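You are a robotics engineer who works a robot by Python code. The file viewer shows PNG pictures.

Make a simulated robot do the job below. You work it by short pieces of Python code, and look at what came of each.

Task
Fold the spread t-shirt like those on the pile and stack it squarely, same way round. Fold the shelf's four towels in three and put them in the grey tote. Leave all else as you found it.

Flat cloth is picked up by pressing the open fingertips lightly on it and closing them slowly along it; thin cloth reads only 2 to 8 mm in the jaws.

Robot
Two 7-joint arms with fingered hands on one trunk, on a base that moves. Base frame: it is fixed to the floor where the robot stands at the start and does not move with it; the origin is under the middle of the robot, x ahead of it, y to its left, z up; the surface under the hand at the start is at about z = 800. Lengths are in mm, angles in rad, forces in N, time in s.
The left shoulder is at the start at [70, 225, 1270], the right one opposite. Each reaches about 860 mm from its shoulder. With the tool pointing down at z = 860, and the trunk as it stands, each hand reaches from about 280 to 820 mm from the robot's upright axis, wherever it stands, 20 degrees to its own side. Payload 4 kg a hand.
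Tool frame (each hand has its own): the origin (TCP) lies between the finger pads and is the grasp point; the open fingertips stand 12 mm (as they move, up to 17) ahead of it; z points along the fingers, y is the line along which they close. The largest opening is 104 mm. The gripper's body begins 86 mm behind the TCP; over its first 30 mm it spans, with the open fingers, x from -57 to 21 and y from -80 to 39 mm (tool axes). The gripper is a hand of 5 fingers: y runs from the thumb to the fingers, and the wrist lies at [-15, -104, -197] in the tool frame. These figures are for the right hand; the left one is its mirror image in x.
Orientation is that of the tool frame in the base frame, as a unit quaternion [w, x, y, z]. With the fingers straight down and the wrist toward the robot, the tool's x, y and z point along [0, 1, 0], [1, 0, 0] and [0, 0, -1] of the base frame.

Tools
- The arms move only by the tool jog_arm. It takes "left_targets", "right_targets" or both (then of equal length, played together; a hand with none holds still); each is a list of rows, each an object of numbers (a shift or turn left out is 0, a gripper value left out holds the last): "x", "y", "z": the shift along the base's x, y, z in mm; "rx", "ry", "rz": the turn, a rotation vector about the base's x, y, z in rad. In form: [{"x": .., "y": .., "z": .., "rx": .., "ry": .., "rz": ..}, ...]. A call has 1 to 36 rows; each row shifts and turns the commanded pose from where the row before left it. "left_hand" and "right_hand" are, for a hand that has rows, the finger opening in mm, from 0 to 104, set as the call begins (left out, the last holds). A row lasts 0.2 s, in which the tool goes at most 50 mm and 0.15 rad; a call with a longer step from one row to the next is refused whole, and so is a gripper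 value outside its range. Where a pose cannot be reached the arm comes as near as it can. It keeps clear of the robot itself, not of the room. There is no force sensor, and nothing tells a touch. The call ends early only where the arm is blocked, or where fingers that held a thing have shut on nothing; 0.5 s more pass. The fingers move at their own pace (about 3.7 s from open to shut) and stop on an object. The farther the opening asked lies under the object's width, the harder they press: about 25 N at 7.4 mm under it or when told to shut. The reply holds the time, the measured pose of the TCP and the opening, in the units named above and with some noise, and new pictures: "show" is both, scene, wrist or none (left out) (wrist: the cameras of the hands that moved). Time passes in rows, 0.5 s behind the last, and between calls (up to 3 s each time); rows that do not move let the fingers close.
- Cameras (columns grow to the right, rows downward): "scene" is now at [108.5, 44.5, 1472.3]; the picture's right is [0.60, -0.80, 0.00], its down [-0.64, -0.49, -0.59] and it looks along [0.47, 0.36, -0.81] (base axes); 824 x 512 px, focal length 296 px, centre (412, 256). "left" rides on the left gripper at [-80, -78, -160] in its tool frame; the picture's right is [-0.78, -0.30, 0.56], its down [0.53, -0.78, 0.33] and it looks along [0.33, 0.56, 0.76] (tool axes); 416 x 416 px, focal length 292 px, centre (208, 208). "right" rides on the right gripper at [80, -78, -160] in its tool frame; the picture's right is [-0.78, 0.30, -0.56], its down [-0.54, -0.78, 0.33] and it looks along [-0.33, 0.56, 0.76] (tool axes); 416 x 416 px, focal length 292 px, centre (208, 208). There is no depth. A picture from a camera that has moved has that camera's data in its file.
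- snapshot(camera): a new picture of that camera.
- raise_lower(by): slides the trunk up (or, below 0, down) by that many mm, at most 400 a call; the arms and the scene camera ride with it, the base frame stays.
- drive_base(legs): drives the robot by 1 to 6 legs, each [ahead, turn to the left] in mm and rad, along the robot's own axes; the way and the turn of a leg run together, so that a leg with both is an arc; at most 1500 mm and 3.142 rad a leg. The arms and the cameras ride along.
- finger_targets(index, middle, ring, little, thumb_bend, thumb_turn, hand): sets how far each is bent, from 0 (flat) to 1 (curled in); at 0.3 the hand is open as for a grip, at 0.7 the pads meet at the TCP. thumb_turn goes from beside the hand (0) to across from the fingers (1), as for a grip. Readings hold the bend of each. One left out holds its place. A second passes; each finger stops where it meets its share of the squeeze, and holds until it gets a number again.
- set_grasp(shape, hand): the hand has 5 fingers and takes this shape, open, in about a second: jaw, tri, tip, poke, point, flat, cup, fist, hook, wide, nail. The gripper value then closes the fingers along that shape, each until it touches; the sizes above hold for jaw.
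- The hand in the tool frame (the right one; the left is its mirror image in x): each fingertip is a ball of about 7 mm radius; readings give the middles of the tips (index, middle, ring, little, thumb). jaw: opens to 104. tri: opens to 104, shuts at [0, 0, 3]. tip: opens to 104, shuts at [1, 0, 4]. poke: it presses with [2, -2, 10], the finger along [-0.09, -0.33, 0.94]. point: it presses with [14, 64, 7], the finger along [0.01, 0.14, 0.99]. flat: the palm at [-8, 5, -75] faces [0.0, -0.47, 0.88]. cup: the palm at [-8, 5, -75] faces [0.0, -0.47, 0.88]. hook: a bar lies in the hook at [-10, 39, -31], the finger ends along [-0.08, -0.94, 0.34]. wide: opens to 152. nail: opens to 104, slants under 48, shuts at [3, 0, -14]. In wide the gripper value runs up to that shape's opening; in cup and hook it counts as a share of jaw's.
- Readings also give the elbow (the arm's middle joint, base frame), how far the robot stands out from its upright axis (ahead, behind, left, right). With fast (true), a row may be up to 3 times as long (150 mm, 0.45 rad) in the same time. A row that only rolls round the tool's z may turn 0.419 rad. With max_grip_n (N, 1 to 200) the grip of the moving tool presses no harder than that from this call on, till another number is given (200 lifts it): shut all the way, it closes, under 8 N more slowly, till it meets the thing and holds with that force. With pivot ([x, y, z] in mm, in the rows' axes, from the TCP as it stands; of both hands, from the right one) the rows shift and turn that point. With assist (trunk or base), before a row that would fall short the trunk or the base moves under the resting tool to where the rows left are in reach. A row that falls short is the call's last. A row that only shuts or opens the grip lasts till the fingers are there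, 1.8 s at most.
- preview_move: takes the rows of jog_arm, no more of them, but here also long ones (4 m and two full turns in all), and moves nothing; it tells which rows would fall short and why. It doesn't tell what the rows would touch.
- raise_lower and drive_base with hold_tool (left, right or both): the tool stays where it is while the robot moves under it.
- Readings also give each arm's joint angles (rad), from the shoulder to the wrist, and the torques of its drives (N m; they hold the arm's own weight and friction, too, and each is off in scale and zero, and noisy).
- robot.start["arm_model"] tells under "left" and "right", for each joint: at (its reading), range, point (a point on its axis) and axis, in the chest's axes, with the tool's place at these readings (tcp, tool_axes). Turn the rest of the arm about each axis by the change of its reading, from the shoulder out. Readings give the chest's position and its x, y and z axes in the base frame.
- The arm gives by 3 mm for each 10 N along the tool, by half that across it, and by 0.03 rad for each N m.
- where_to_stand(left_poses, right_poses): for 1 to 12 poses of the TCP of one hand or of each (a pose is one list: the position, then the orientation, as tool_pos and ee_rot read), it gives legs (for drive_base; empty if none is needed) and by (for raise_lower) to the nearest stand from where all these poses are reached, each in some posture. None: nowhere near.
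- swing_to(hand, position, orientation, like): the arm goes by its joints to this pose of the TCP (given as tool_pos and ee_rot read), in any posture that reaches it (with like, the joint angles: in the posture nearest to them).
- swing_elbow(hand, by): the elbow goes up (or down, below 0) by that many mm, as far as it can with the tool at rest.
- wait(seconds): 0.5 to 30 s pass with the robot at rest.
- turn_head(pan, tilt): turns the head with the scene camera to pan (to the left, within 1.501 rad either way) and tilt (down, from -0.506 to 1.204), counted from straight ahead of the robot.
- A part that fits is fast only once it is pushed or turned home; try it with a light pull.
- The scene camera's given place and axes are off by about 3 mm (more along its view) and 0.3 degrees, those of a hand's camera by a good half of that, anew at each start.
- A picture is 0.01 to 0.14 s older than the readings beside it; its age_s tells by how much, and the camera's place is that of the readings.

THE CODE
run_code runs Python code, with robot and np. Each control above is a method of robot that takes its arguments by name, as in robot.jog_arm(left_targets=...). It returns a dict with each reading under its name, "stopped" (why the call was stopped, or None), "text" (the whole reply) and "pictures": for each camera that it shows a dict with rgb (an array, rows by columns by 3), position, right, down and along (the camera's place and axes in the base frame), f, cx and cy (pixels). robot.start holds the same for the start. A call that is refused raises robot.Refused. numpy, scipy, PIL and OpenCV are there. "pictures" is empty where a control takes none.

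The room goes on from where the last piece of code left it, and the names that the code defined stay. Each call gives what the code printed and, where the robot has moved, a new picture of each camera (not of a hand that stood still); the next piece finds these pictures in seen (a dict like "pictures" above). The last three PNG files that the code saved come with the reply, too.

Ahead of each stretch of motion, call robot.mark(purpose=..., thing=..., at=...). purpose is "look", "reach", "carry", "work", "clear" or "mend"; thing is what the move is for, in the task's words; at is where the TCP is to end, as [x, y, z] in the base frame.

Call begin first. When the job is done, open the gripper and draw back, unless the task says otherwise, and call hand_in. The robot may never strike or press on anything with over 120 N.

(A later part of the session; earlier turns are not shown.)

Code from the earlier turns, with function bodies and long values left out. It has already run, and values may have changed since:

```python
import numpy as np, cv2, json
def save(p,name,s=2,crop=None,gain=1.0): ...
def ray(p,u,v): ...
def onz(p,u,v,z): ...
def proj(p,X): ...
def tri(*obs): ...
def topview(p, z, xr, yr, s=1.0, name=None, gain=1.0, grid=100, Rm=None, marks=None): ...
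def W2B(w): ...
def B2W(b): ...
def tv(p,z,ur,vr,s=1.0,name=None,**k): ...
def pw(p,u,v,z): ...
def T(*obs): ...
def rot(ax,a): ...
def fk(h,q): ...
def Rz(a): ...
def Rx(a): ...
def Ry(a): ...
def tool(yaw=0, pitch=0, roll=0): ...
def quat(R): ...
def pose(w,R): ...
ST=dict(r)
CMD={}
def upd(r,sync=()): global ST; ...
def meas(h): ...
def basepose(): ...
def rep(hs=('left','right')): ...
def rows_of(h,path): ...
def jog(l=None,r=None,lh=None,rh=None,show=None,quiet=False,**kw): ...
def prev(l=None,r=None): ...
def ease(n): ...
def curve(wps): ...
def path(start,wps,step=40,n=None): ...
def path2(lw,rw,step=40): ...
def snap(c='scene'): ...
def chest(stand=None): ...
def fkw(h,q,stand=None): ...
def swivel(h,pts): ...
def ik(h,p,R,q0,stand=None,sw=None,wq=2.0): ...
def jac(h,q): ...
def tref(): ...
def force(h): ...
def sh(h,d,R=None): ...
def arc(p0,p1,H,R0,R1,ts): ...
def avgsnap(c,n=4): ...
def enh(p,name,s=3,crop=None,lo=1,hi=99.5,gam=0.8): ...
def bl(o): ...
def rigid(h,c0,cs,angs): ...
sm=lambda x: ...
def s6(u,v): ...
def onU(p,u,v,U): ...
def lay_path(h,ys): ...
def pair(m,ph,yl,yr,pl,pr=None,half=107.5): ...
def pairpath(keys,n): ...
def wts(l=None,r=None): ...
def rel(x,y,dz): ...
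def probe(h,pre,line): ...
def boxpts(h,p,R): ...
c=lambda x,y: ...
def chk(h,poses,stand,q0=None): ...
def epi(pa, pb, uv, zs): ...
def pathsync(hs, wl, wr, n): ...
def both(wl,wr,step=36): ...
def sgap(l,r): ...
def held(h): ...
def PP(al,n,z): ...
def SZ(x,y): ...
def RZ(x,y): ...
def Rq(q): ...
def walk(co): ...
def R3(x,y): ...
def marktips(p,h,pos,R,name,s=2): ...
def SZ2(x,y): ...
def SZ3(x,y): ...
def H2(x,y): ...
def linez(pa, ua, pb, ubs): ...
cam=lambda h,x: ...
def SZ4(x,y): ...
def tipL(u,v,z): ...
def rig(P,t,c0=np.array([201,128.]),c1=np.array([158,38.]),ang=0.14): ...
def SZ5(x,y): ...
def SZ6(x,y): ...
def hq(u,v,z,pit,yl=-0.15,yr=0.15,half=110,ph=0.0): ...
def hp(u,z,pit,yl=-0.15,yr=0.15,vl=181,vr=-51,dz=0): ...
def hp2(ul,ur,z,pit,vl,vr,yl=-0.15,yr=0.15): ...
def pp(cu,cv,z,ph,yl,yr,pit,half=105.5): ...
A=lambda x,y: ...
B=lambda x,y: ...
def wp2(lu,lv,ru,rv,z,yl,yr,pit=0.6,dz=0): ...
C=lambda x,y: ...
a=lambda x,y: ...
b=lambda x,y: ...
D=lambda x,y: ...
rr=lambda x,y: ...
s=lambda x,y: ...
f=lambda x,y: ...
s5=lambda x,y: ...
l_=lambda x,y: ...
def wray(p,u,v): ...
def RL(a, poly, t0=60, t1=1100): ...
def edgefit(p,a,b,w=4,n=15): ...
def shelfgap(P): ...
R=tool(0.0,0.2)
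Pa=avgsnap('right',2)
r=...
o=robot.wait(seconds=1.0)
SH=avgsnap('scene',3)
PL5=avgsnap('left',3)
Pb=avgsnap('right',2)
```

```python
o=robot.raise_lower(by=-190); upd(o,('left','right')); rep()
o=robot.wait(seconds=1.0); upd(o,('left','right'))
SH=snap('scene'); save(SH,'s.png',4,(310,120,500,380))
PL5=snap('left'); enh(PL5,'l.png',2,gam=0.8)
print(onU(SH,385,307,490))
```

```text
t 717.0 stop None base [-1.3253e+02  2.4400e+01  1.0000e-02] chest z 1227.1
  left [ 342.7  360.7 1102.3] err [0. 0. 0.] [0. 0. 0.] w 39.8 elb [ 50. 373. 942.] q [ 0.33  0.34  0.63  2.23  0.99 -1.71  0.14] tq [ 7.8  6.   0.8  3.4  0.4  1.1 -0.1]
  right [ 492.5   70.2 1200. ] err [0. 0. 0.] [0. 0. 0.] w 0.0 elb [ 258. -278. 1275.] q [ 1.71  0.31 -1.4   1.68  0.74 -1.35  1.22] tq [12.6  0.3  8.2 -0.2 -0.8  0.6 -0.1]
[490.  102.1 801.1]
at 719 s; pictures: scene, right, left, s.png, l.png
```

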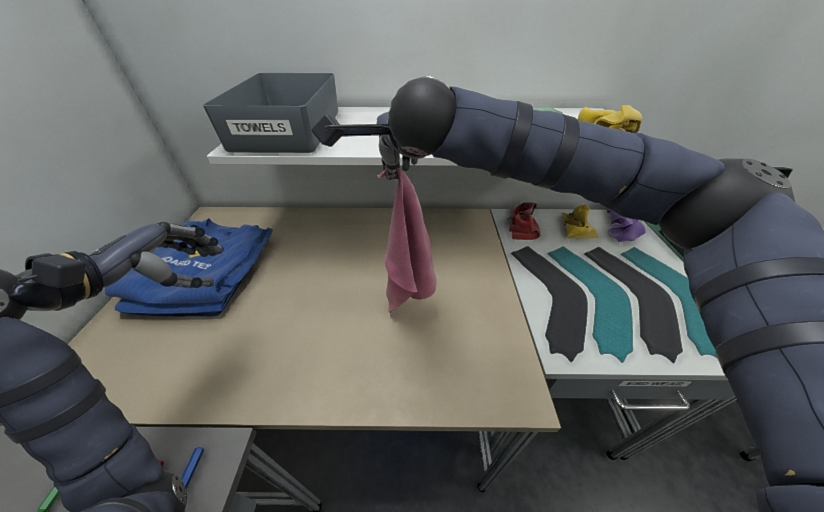

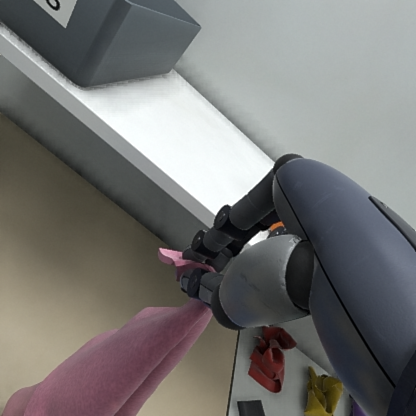

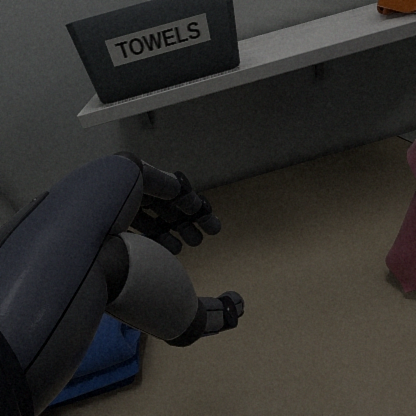

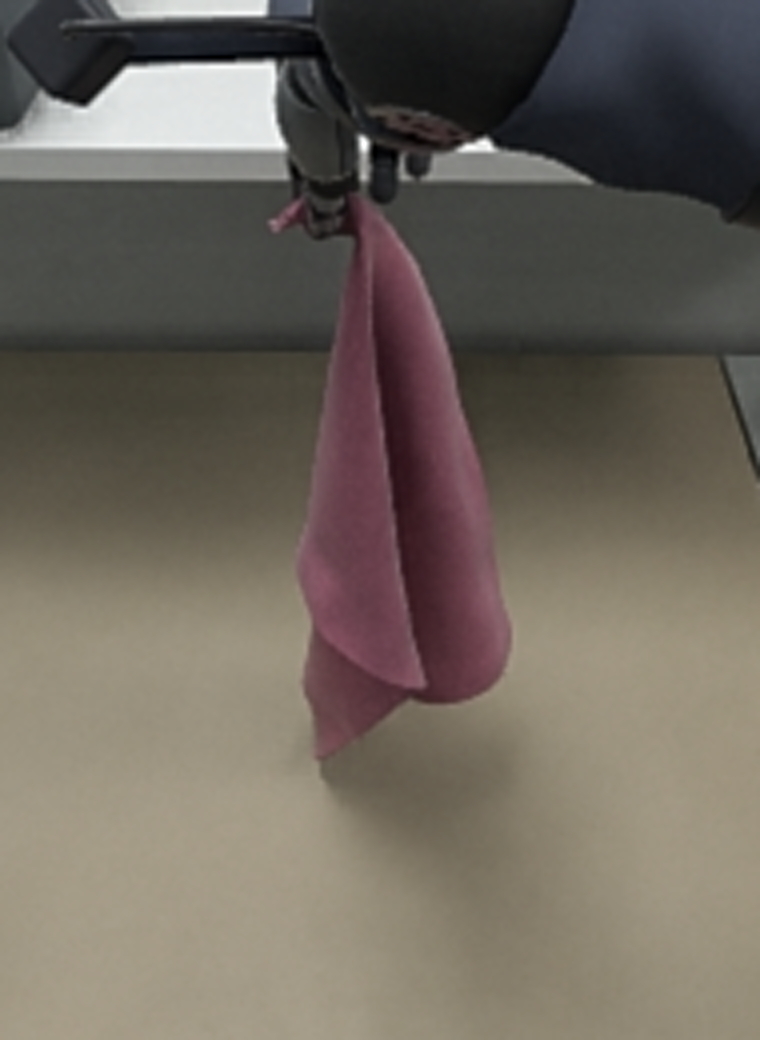

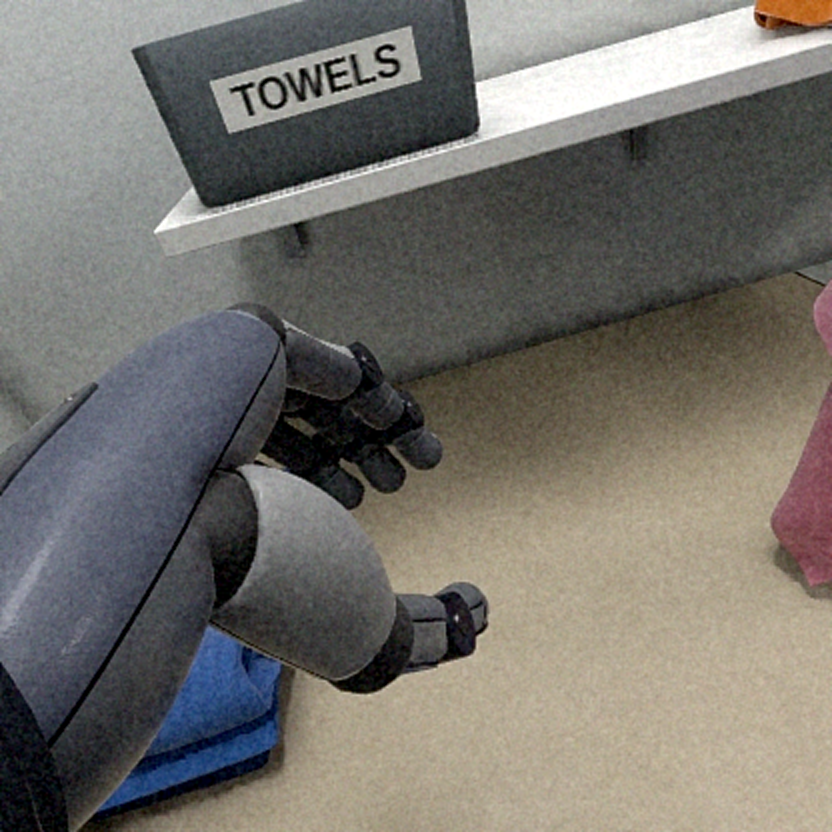

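```python
def fr(az,el,spin=0,h='left'):
    # handshake pose: tool z points to azimuth az, dips by el; thumb on the inner side, fingers on the outer; spin turns about tool z
    z=np.array([np.cos(az)*np.cos(el),np.sin(az)*np.cos(el),-np.sin(el)]); y=np.array([-np.sin(az),np.cos(az),0])*(1 if h=='left' else -1); x=np.cross(y,z)
    return np.stack([x,y,z],1)@Rz(spin)
for U in (430,450,470): print(U,np.round(onU(SH,310+425/4,120+687/4,U)))
def qtest(h,poses):
    q=np.array(ST[h+'_joint angles']);out=[]
    for p_,R_ in poses:
        q,e,pts=ik(h,np.asarray(p_,float),R_,q); out.append(round(float(e),1))
    return max(out),q.round(2)
for V in (-60,-20,20):
  for yaw,pit,ro in ((-1.3,0.0,-0.5),(-1.3,-0.2,-0.5),(-1.5,0,-0.7),(-1.3,0.2,-0.3)):
    r=path('right',[(np.array([490,V,1205.]),tool(yaw,pit,ro))],step=40)
    print(V,yaw,pit,ro,qtest('right',r))
```

```text
430 [430.  19. 936.]
450 [450.  19. 912.]
470 [470.  19. 889.]
-60 -1.3 0.0 -0.5 (0.0, array([ 1.83,  0.29, -1.47,  1.53,  1.02, -2.01,  2.49]))
-60 -1.3 -0.2 -0.5 (0.0, array([ 1.66,  0.35, -1.2 ,  1.57,  0.94, -2.01,  2.37]))
-60 -1.5 0 -0.7 (0.0, array([ 1.9 ,  0.25, -1.63,  1.56,  1.04, -2.01,  2.85]))
-60 -1.3 0.2 -0.3 (0.0, array([ 2.01,  0.11, -1.79,  1.28,  1.26, -2.01,  2.39]))
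-20 -1.3 0.0 -0.5 (0.0, array([ 1.84,  0.18, -1.49,  1.43,  1.04, -2.01,  2.52]))
-20 -1.3 -0.2 -0.5 (0.0, array([ 1.68,  0.25, -1.22,  1.49,  0.94, -2.01,  2.41]))
-20 -1.5 0 -0.7 (0.0, array([ 1.91,  0.13, -1.64,  1.46,  1.07, -2.01,  2.87]))
-20 -1.3 0.2 -0.3 (0.0, array([ 2.01, -0.01, -1.8 ,  1.16,  1.28, -2.01,  2.39]))
20 -1.3 0.0 -0.5 (0.0, array([ 1.85,  0.06, -1.49,  1.32,  1.03, -2.01,  2.53]))
20 -1.3 -0.2 -0.5 (0.0, array([ 1.69,  0.14, -1.24,  1.4 ,  0.92, -2.01,  2.43]))
20 -1.5 0 -0.7 (0.0, array([ 1.91,  0.01, -1.64,  1.34,  1.07, -2.01,  2.87]))
20 -1.3 0.2 -0.3 (0.0, array([ 2.  , -0.14, -1.8 ,  1.01,  1.29, -2.01,  2.36]))
at 719 s; pictures: none, as the robot has not moved
```

```python
for h in ('left','right'): CMD[h]=meas(h)
rw=[(np.array([505,45,1212.]),tool(-0.35,0.25,-0.2)),(np.array([515,30,1214.]),tool(-0.92,0.08,-0.4))]
lw=[(np.array([340,230,1010.]),fr(-0.55,0.6,-0.3)),(np.array([345,105,935.]),fr(-0.3,0.35))]
print(np.round(CMD['left'][1],2),np.round(lw[0][1],2))
l,r=both(lw,rw,step=36)
print(len(l),qtest('left',l),qtest('right',r))
o=prev(l,r)
```

```text
[[ 0.13  0.92  0.38]
 [ 0.89  0.06 -0.45]
 [-0.44  0.39 -0.81]] [[-0.61  0.36  0.7 ]
 [ 0.03  0.9  -0.43]
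 [-0.79 -0.24 -0.56]]
15 (9.2, array([-0.43, -0.4 , -0.41,  2.07, -1.35, -0.69,  2.2 ])) (0.0, array([ 1.72,  0.07, -1.28,  1.3 ,  0.77, -1.94,  2.03]))
left hand would fall short: row 7, 8, 9, 10 (row 7: joint 4 at its end (1 is at the shoulder); short by 12.0 mm and 0.07 rad; another posture of the arm reaches the last pose; with assist the robot looks for a place from which the rows are in reach)
left fingertips at the last pose, as now bent (base frame): [[280.0, 258.0, 939.0], [274.0, 258.0, 923.0], [265.0, 258.0, 910.0], [248.0, 258.0, 899.0], [283.0, 203.0, 934.0]]
right fingertips at the last pose, as now bent (base frame): [[470.0, 232.0, 1213.0], [465.0, 216.0, 1207.0], [450.0, 206.0, 1204.0], [441.0, 189.0, 1209.0], [454.0, 235.0, 1211.0]]
at 722 s; pictures: scene
```

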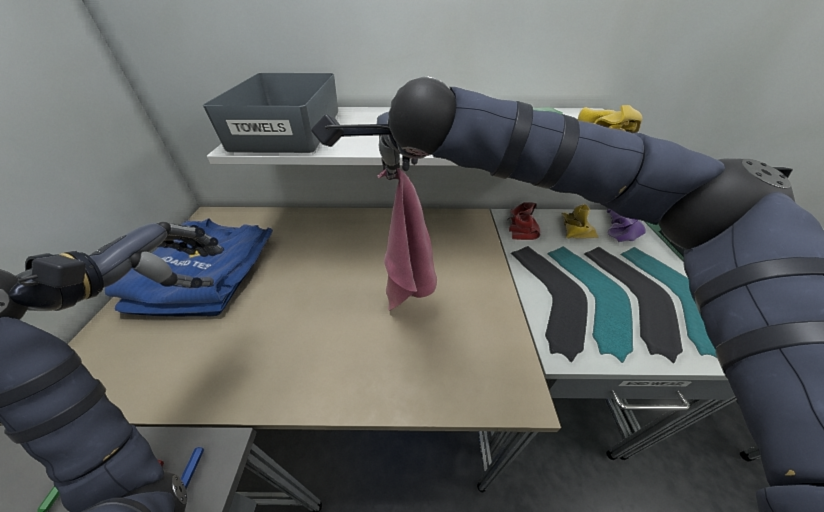

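```python
robot.mark(purpose='reach',thing='pink towel, second corner',at=list(W2B([400,90,925])))
rw=[(np.array([478,50,1210.]),tool(0.9,0.28)),(np.array([455,25,1210.]),tool(1.6,0.12)),(np.array([440,10,1208.]),tool(2.25,-0.05))]
lw=[(np.array([350,320,1050.]),tool(-0.1,0.4,0.65)),(np.array([360,280,1000.]),tool(-0.05,0.32,0.9)),(np.array([370,240,960.]),tool(0,0.25,1.1))]
l,r=both(lw,rw,step=40)
print(len(l),qtest('left',l),qtest('right',r),sgap(l,r))
o=prev(l,r); assert 'every row' in o['text']
o=jog(l,r)
```

```text
17 (0.0, array([ 0.12, -0.12,  0.58,  2.  ,  1.  , -1.45,  0.14])) (0.0, array([ 1.73,  0.06, -1.11,  0.67,  1.95, -1.95, -1.39])) [108, 106, 104, 103, 102, 102, 103, 105, 109, 113, 118, 123, 130, 136, 144, 147, 147]
every row is in reach
left fingertips at the last pose, as now bent (base frame): [[273.0, 375.0, 967.0], [270.0, 382.0, 951.0], [265.0, 392.0, 939.0], [258.0, 409.0, 930.0], [227.0, 347.0, 956.0]]
right fingertips at the last pose, as now bent (base frame): [[395.0, 177.0, 1203.0], [400.0, 195.0, 1204.0], [414.0, 205.0, 1208.0], [419.0, 220.0, 1220.0], [411.0, 175.0, 1206.0]]
t 726.0 stop None base [-1.3253e+02  2.4400e+01  1.0000e-02] chest z 1226.8
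  left [369.8 239.3 959.9] err [-0.2 -0.7 -0.1] [-0.002 -0.002  0.001] w 39.8 elb [-60. 324. 905.] q [-0.04  0.21  0.32  2.    1.17 -1.1   0.33] tq [ 6.2  3.9  1.4  6.2  0.8  0.8 -0.1]
  right [ 440.3    9.8 1208.1] err [ 0.3 -0.2  0.1] [ 0.002  0.004 -0.   ] w 0.0 elb [ 264. -201. 1294.] q [ 1.75  0.07 -1.17  0.67  2.   -1.94 -1.4 ] tq [15.4  0.4  5.1  1.   0.4  0.2 -0.1]
at 726 s; pictures: scene, right, left
```

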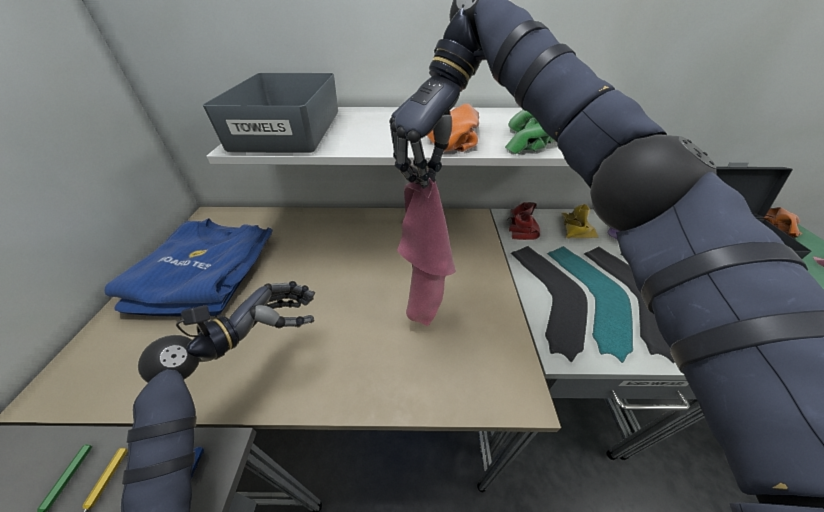

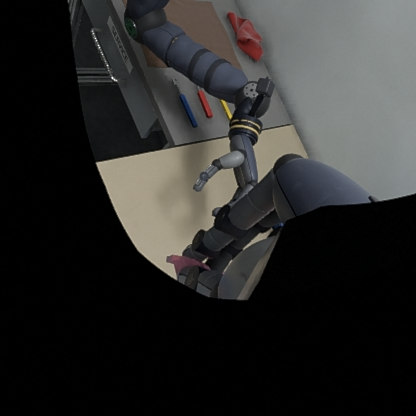

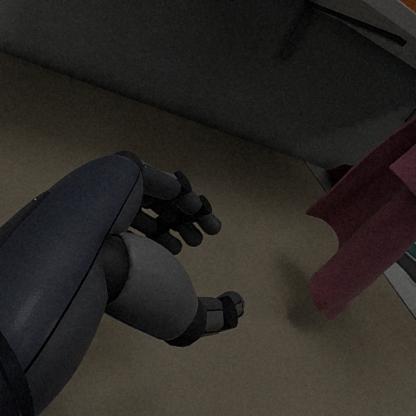

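```python
S1=snap('scene'); L1=snap('left'); S2=snap('scene'); L2=snap('left')
print(np.abs(S1['rgb'].astype(int)-S2['rgb'])[180:340,390:470].mean())
save(S2,'s.png',6,(370,160,490,340)); enh(L2,'l.png',4.5,(260,100,416,340),gam=0.8)
```

```text
1.746484375
at 730 s; pictures: s.png, l.png
```

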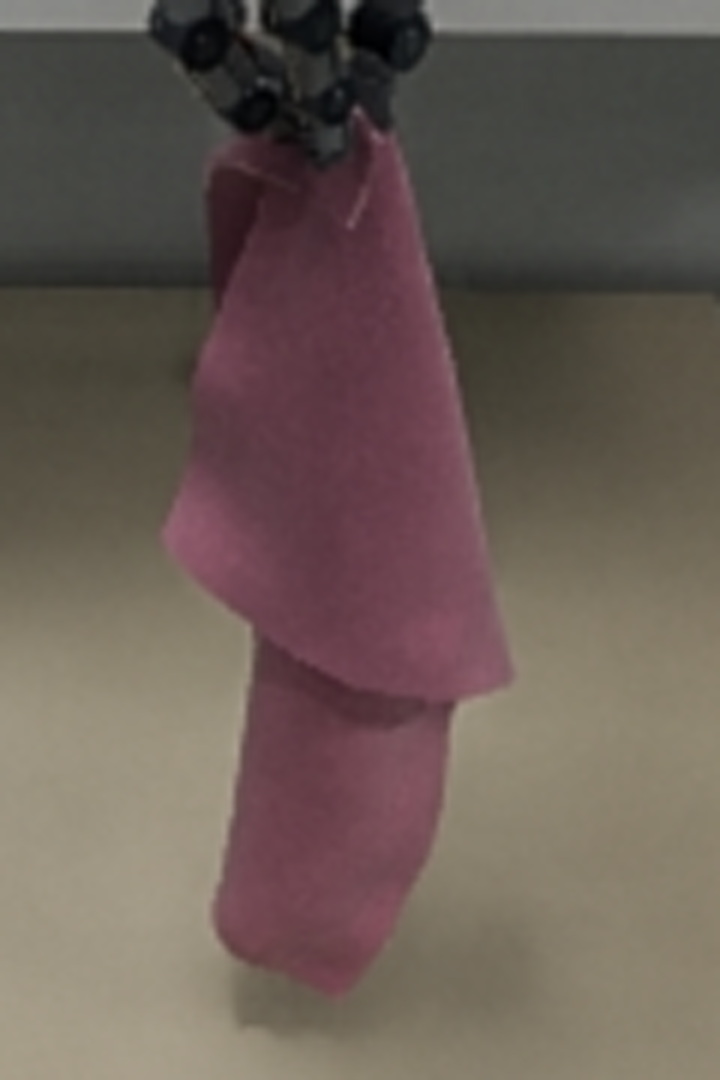

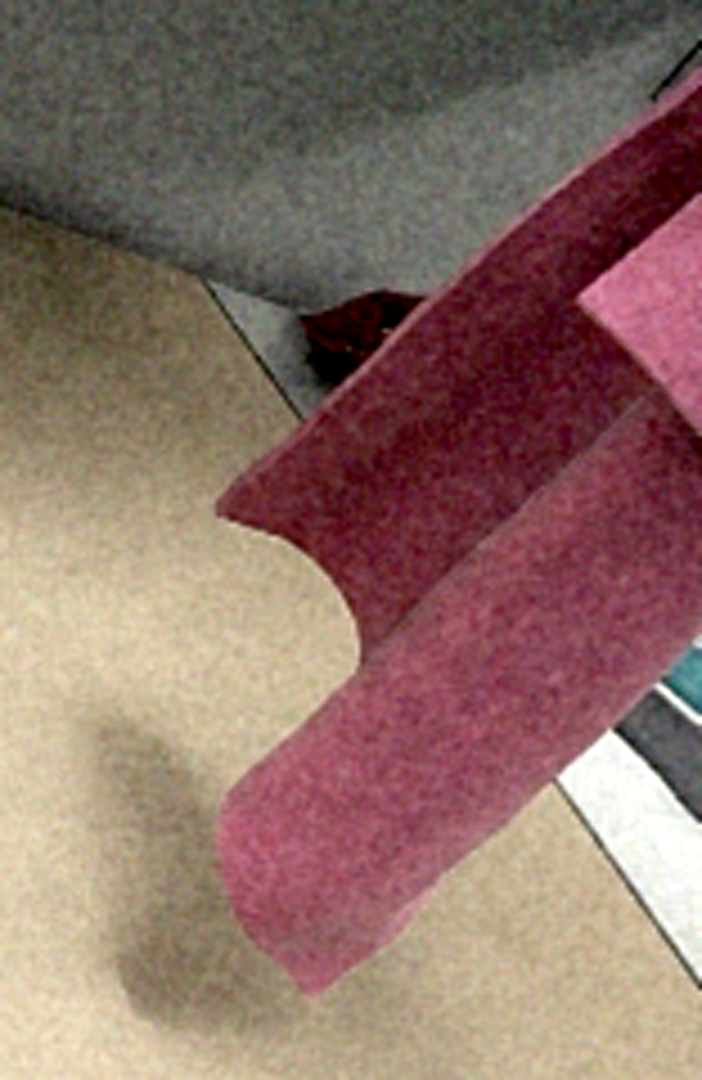

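```python
l_=lambda x,y:(L2,260+x/4.5,100+y/4.5); s=lambda x,y:(S2,370+x/6,160+y/6)
for z in (900,920,940,960): print(z,np.round(pw(*l_(215,510),z)))
print('fold pt',T(l_(580,298),s(165,535)),'G',T(l_(312,995),s(340,998)),'G left',T(l_(220,830),s(215,915)))
print(np.round(B2W(L2['position'])))
```

```text
900 [545.  21. 900.]
920 [515.  53. 920.]
940 [485.  84. 940.]
960 [455. 116. 960.]
fold pt (array([ 467. ,   60. , 1030.8]), [0.8, 0.8]) G (array([414.2,  -7.2, 826.4]), [1.0, 1.0]) G left (array([436.6,  44.1, 860.2]), [6.3, 6.3])
[ 254.  326. 1093.]
at 730 s; pictures: none, as the robot has not moved
```

```python
poly=[s(*q) for q in [(165,535),(200,580),(250,620),(300,660),(370,688),(450,698),(513,683)]]
for q in [(610,332),(640,365),(698,432)]: print('bottom',RL(l_(*q),poly))
poly=[s(*q) for q in [(165,535),(190,470),(197,385),(225,300),(265,190)]]
for q in [(640,245),(698,198)]: print('vertical',RL(l_(*q),poly))
print('P',T(l_(580,298),s(163,535)))
for q in [(698,75),(560,190),(420,310),(215,510)]: print(q,[np.round(pw(*l_(*q),z)) for z in (900,980,1040,1080)])
```

```text
bottom (array([ 459.,   55., 1029.]), 0.0)
bottom (array([ 452.,   50., 1028.]), 0.0)
bottom (array([ 440.,   37., 1023.]), 0.1)
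vertical (array([ 471.,   54., 1046.]), 0.0)
vertical (array([ 472.,   50., 1059.]), 0.0)
P (array([ 466.6,   60.6, 1031.1]), [0.7, 0.7])
(698, 75) [array([ 3268., -3126.,   900.]), array([ 2018., -1695.,   980.]), array([1082., -622., 1040.]), array([ 457.,   93., 1080.])]
(560, 190) [array([1212., -740.,  900.]), array([ 815., -298.,  980.]), array([ 517.,   33., 1040.]), array([ 318.,  254., 1080.])]
(420, 310) [array([ 790., -252.,  900.]), array([568., -13., 980.]), array([ 401.,  167., 1040.]), array([ 290.,  287., 1080.])]
(215, 510) [array([545.,  21., 900.]), array([424., 147., 980.]), array([ 334.,  242., 1040.]), array([ 274.,  305., 1080.])]
at 730 s; pictures: none, as the robot has not moved
```

```python
RG=tool(-0.65,0.0,1.2); G=np.array([458.,46,1042]); 
robot.mark(purpose='reach',thing='pink towel, second corner',at=list(W2B(G)))
l=path('left',[(np.array([465,170,1040.]),tool(-0.45,0.08,1.18)),(G-RG[:,2]*50,RG)],step=32)
o=prev(l,None); assert 'every row' in o['text']
o=jog(l=l,lh=36)
L3=snap('left'); enh(L3,'l.png',2.5,gam=0.8); marktips(L3,'left',G,RG,'m.png',2.5)
S3=snap('scene'); save(S3,'s.png',5,(310,160,490,340))
```

```text
every row is in reach
left fingertips at the last pose, as now bent (base frame): [[440.0, 253.0, 1064.0], [442.0, 259.0, 1049.0], [445.0, 268.0, 1035.0], [451.0, 284.0, 1024.0], [388.0, 270.0, 1059.0]]
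t 732.8 stop None base [-1.3253e+02  2.4400e+01  1.0000e-02] chest z 1227.3
  left [ 486.5   83.2 1060.3] err [0.3 0.1 0.2] [-0.004  0.006 -0.   ] w 35.0 elb [ 213.  303. 1056.] q [ 0.96  0.16 -0.19  0.89  1.53 -1.59  0.04] tq [17.6  0.9  2.1  6.3  1.1  0.4 -0. ]
at 733 s; pictures: scene, left, l.png, m.png, s.png
```

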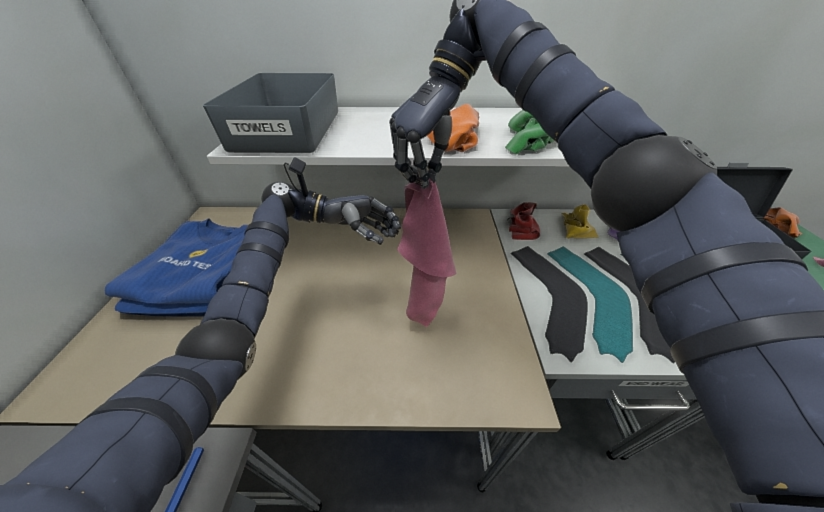

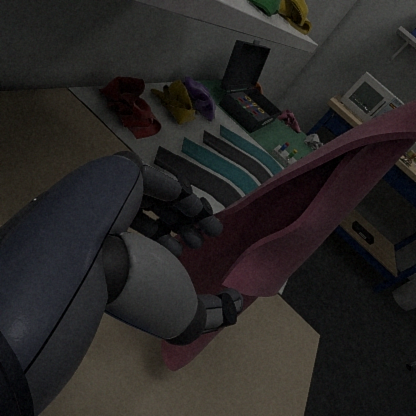

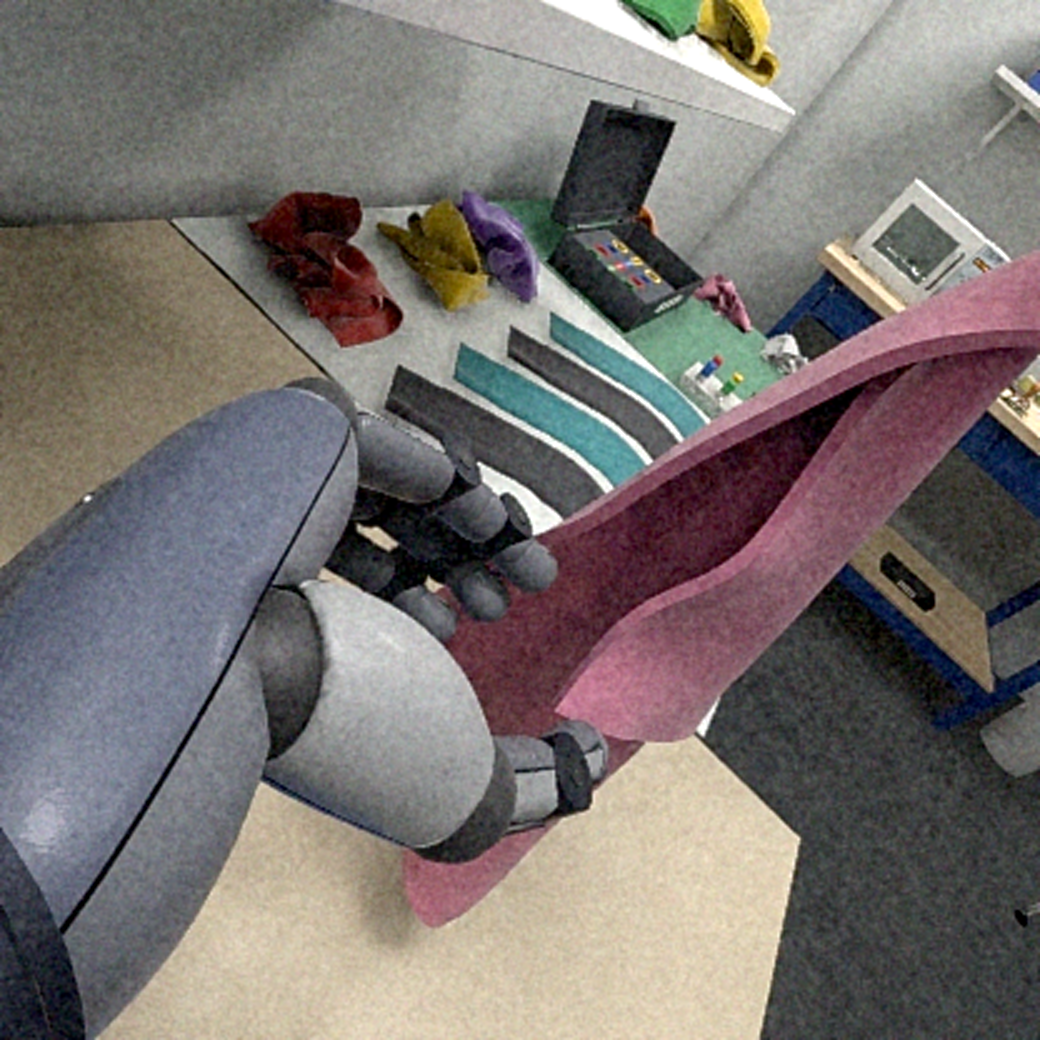

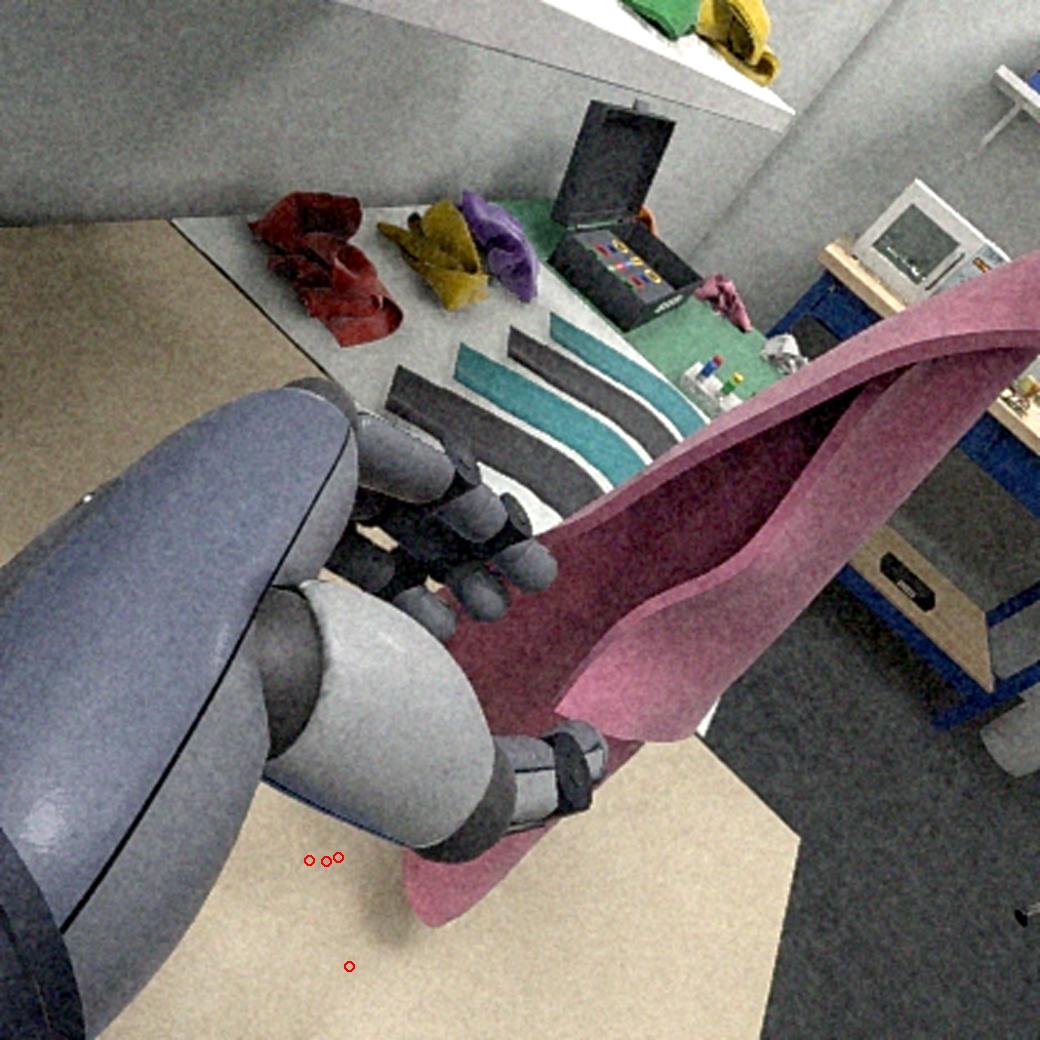

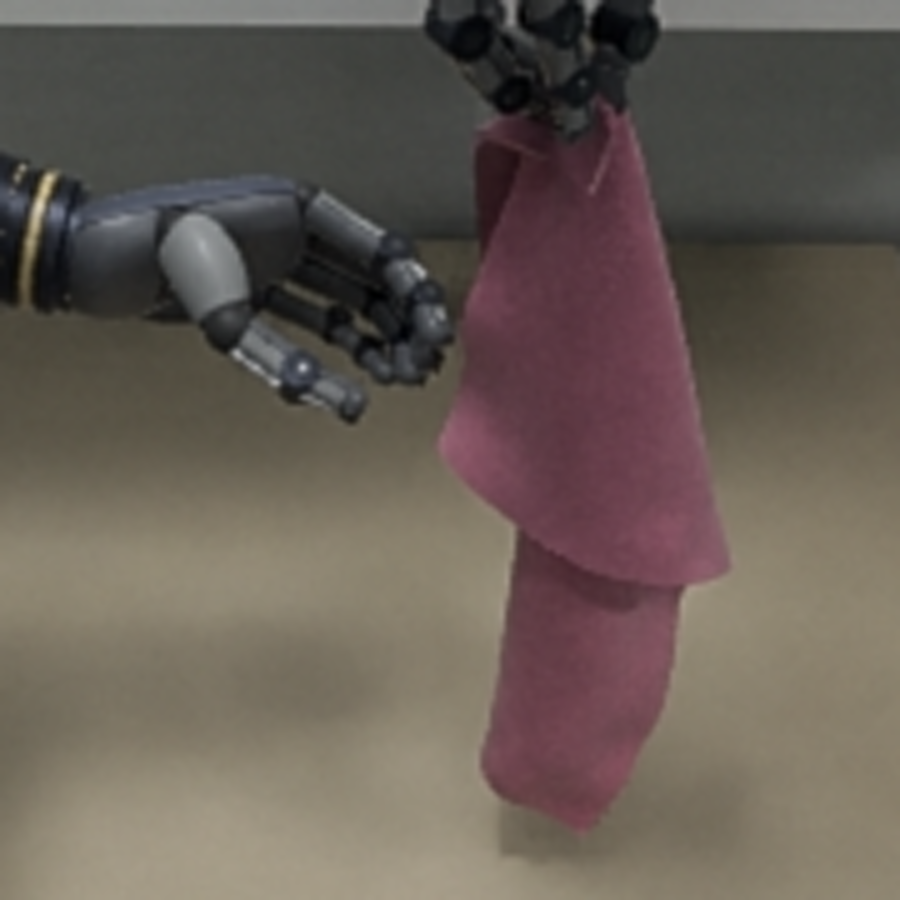

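```python
Pc,e=T((L3,556/2.5,711/2.5),l_(580,298),s(163,535)); print(Pc,e)
print('far edge',[RL((L3,x/2.5,y/2.5),[l_(698,75),l_(560,190),l_(420,310),l_(215,510)]) for x,y in [(550,532),(640,475),(760,395)]])
G=Pc+19*np.array([-0.43,-0.72,0.55]); print(G)
assert np.linalg.norm(G-[458,46,1042])<10
l=path('left',[(G,RG)],step=17)
o=jog(l=l,quiet=True)
L4=snap('left'); enh(L4,'a.png',2.5,gam=0.8)
o=jog(l=[CMD['left']]*2,lh=0); print(np.round(ST['left_fingertips'])[[0,1,4]],held('left'))
L5=snap('left'); enh(L5,'l.png',2.5,gam=0.8)
```

```text
[ 466.7   61.  1030.5] [1.0, 1.1, 0.7]
far edge [(array([ 507.,   40., 1062.]), 0.0), (array([ 499.,   25., 1090.]), 23.1), (array([ 490.,    8., 1127.]), 80.2)]
[ 458.53   47.32 1040.95]
t 737.1 stop None base [-1.3253e+02  2.4400e+01  1.0000e-02] chest z 1227.4
  left [ 458.9   47.5 1041.1] err [0.4 0.1 0.1] [-0.001  0.004  0.004] w 0.0 elb [ 190.  291. 1021.] q [ 0.83  0.13 -0.21  1.08  1.5  -1.52  0.12] tq [16.8  0.3  2.1  6.3  1.1  0.4 -0. ]
[[-7.  3.  5.]
 [13.  1.  4.]
 [ 2. -8.  3.]] True
at 737 s; pictures: scene, left, a.png, l.png
```

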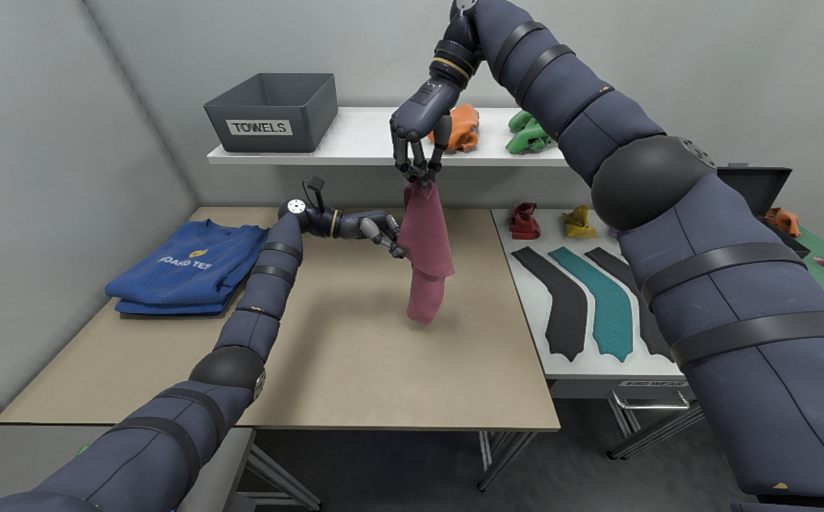

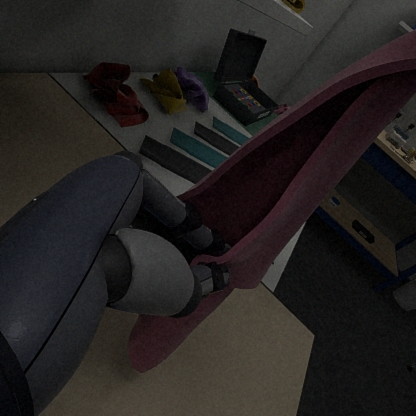

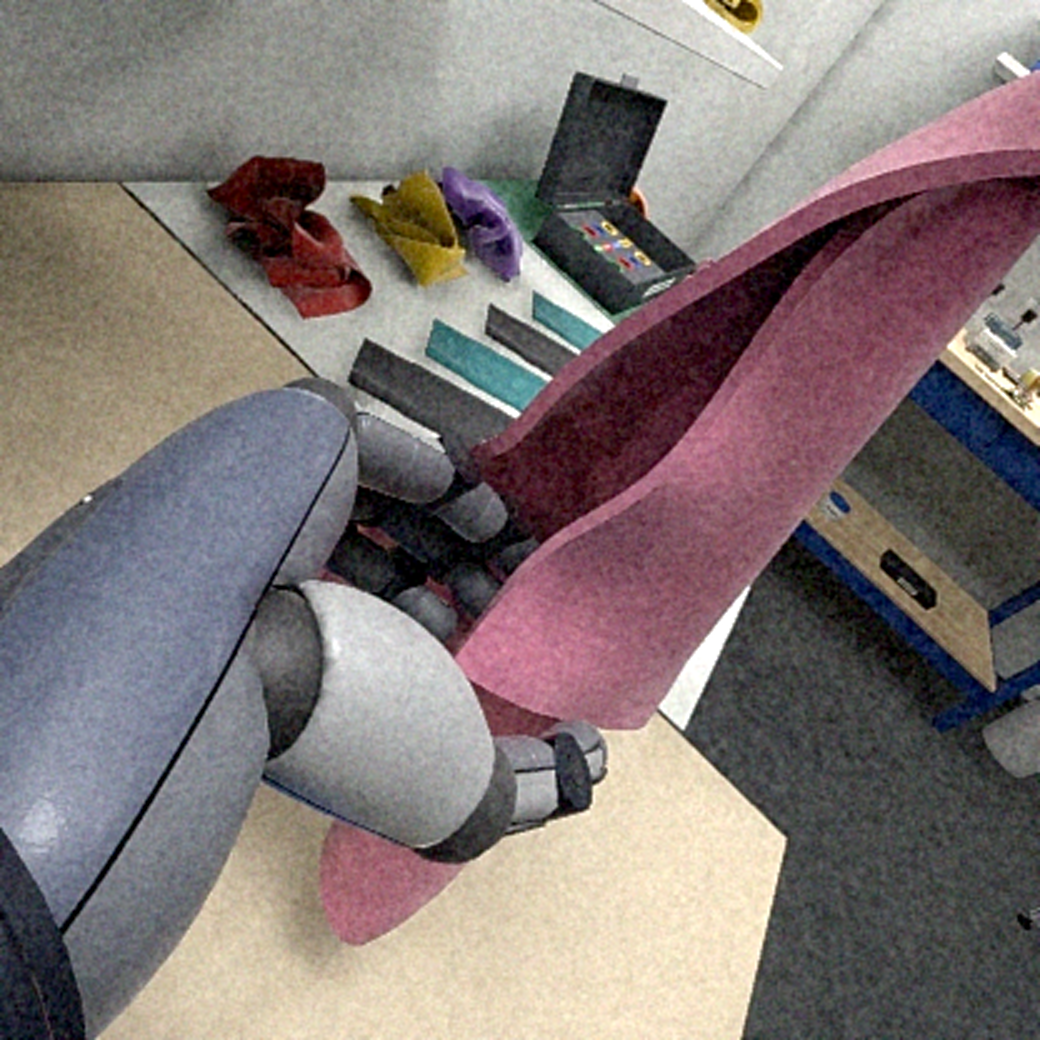

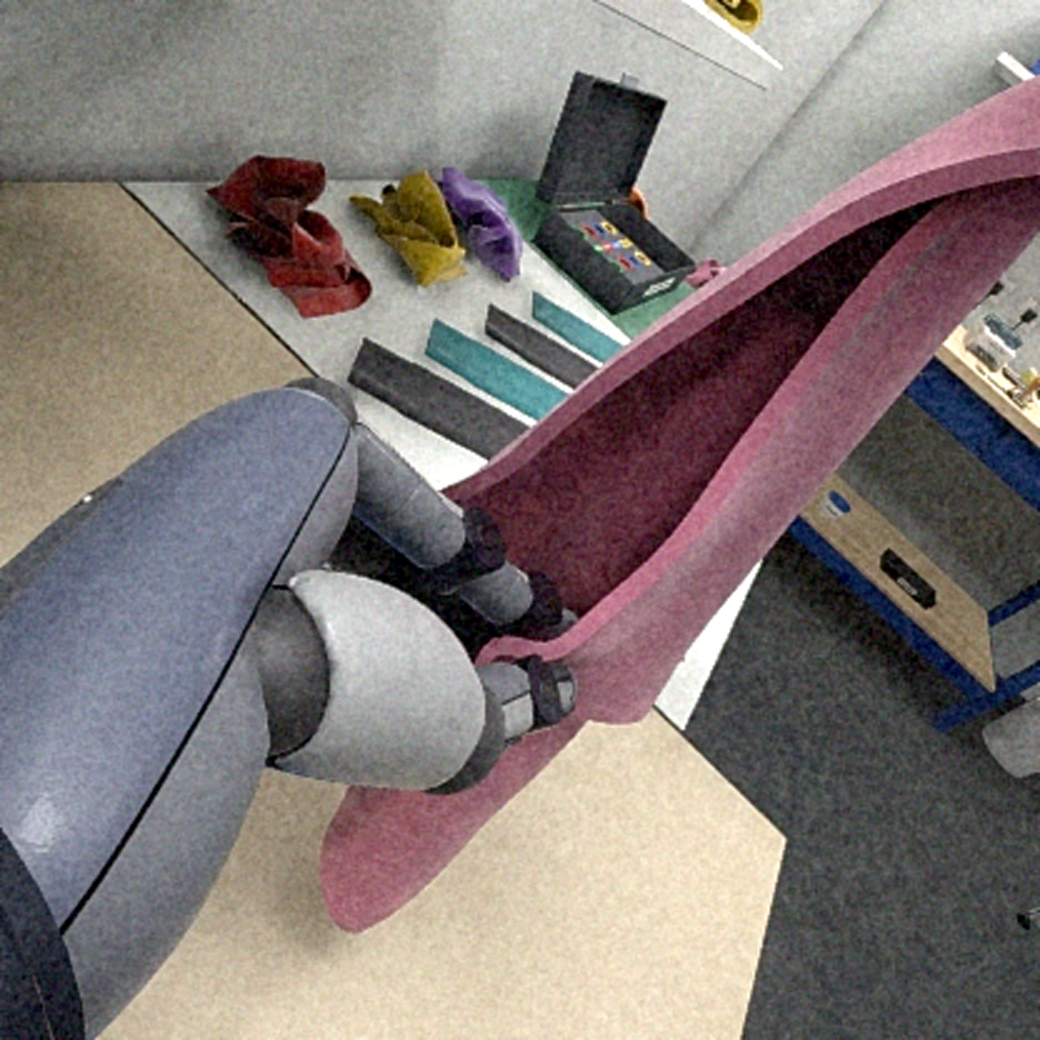

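```python
robot.mark(purpose='work',thing='pink towel: spread it',at=list(W2B([400,25,1190])))
A=np.array
rw=[(A([428,-15,1215.]),tool(1.5,0.1,-0.15)),(A([412,-40,1210.]),tool(0.7,0.25,-0.45)),(A([402,-57,1197.]),tool(0.05,0.4,-0.75))]
lw=[(A([445,75,1072.]),tool(-0.5,0.1,0.95)),(A([420,100,1125.]),tool(-0.35,0.3,0.55)),(A([402,108,1185.]),tool(-0.2,0.5,0.15))]
l,r=both(lw,rw,step=40)
print(len(l),[round(np.linalg.norm(a[0]-b[0])) for a,b in zip(l,r)],[round(np.linalg.norm(cam('left',a)-cam('right',b))) for a,b in zip(l,r)])
o=prev(l,r); assert 'every row' in o['text']
o=jog(l,r); print(held('left'),held('right'))
o=robot.wait(seconds=1.0); upd(o)
S3=snap('scene'); save(S3,'s.png',4,(300,150,520,400))
L5=snap('left'); enh(L5,'l.png',2,gam=0.8); R5=snap('right'); save(R5,'r.png',2)
```

```text
19 [172, 172, 172, 172, 171, 170, 169, 168, 167, 166, 165, 164, 164, 163, 163, 163, 164, 165, 165] [350, 350, 348, 345, 340, 333, 325, 316, 306, 295, 283, 270, 255, 240, 223, 205, 187, 172, 165]
every row is in reach
left fingertips at the last pose, as now bent (base frame): [[334.0, 250.0, 1184.0], [329.0, 268.0, 1180.0], [323.0, 282.0, 1181.0], [316.0, 298.0, 1190.0], [323.0, 256.0, 1178.0]]
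right fingertips at the last pose, as now bent (base frame): [[395.0, 112.0, 1200.0], [402.0, 100.0, 1188.0], [401.0, 86.0, 1178.0], [407.0, 67.0, 1177.0], [382.0, 107.0, 1195.0]]
t 742.0 stop None base [-1.3253e+02  2.4400e+01  1.0000e-02] chest z 1226.2
  left [ 402.   107.8 1185.2] err [ 0.  -0.2  0.2] [-0.003  0.001  0.003] w 0.0 elb [ 197.  380. 1072.] q [ 0.98  0.43 -0.59  2.26  0.46 -1.7   0.85] tq [12.8  1.   4.5  1.2 -0.7  0.9 -0. ]
  right [ 402.4  -56.9 1197.2] err [0.4 0.1 0.2] [ 0.006 -0.006  0.001] w 0.0 elb [ 142. -461. 1221.] q [ 1.51  0.98 -1.27  2.29  0.72 -1.06  1.9 ] tq [ 9.4  0.6  7.6 -0.2 -0.8  0.5 -0. ]
True True
at 745 s; pictures: scene, right, left, s.png, l.png, r.png
```

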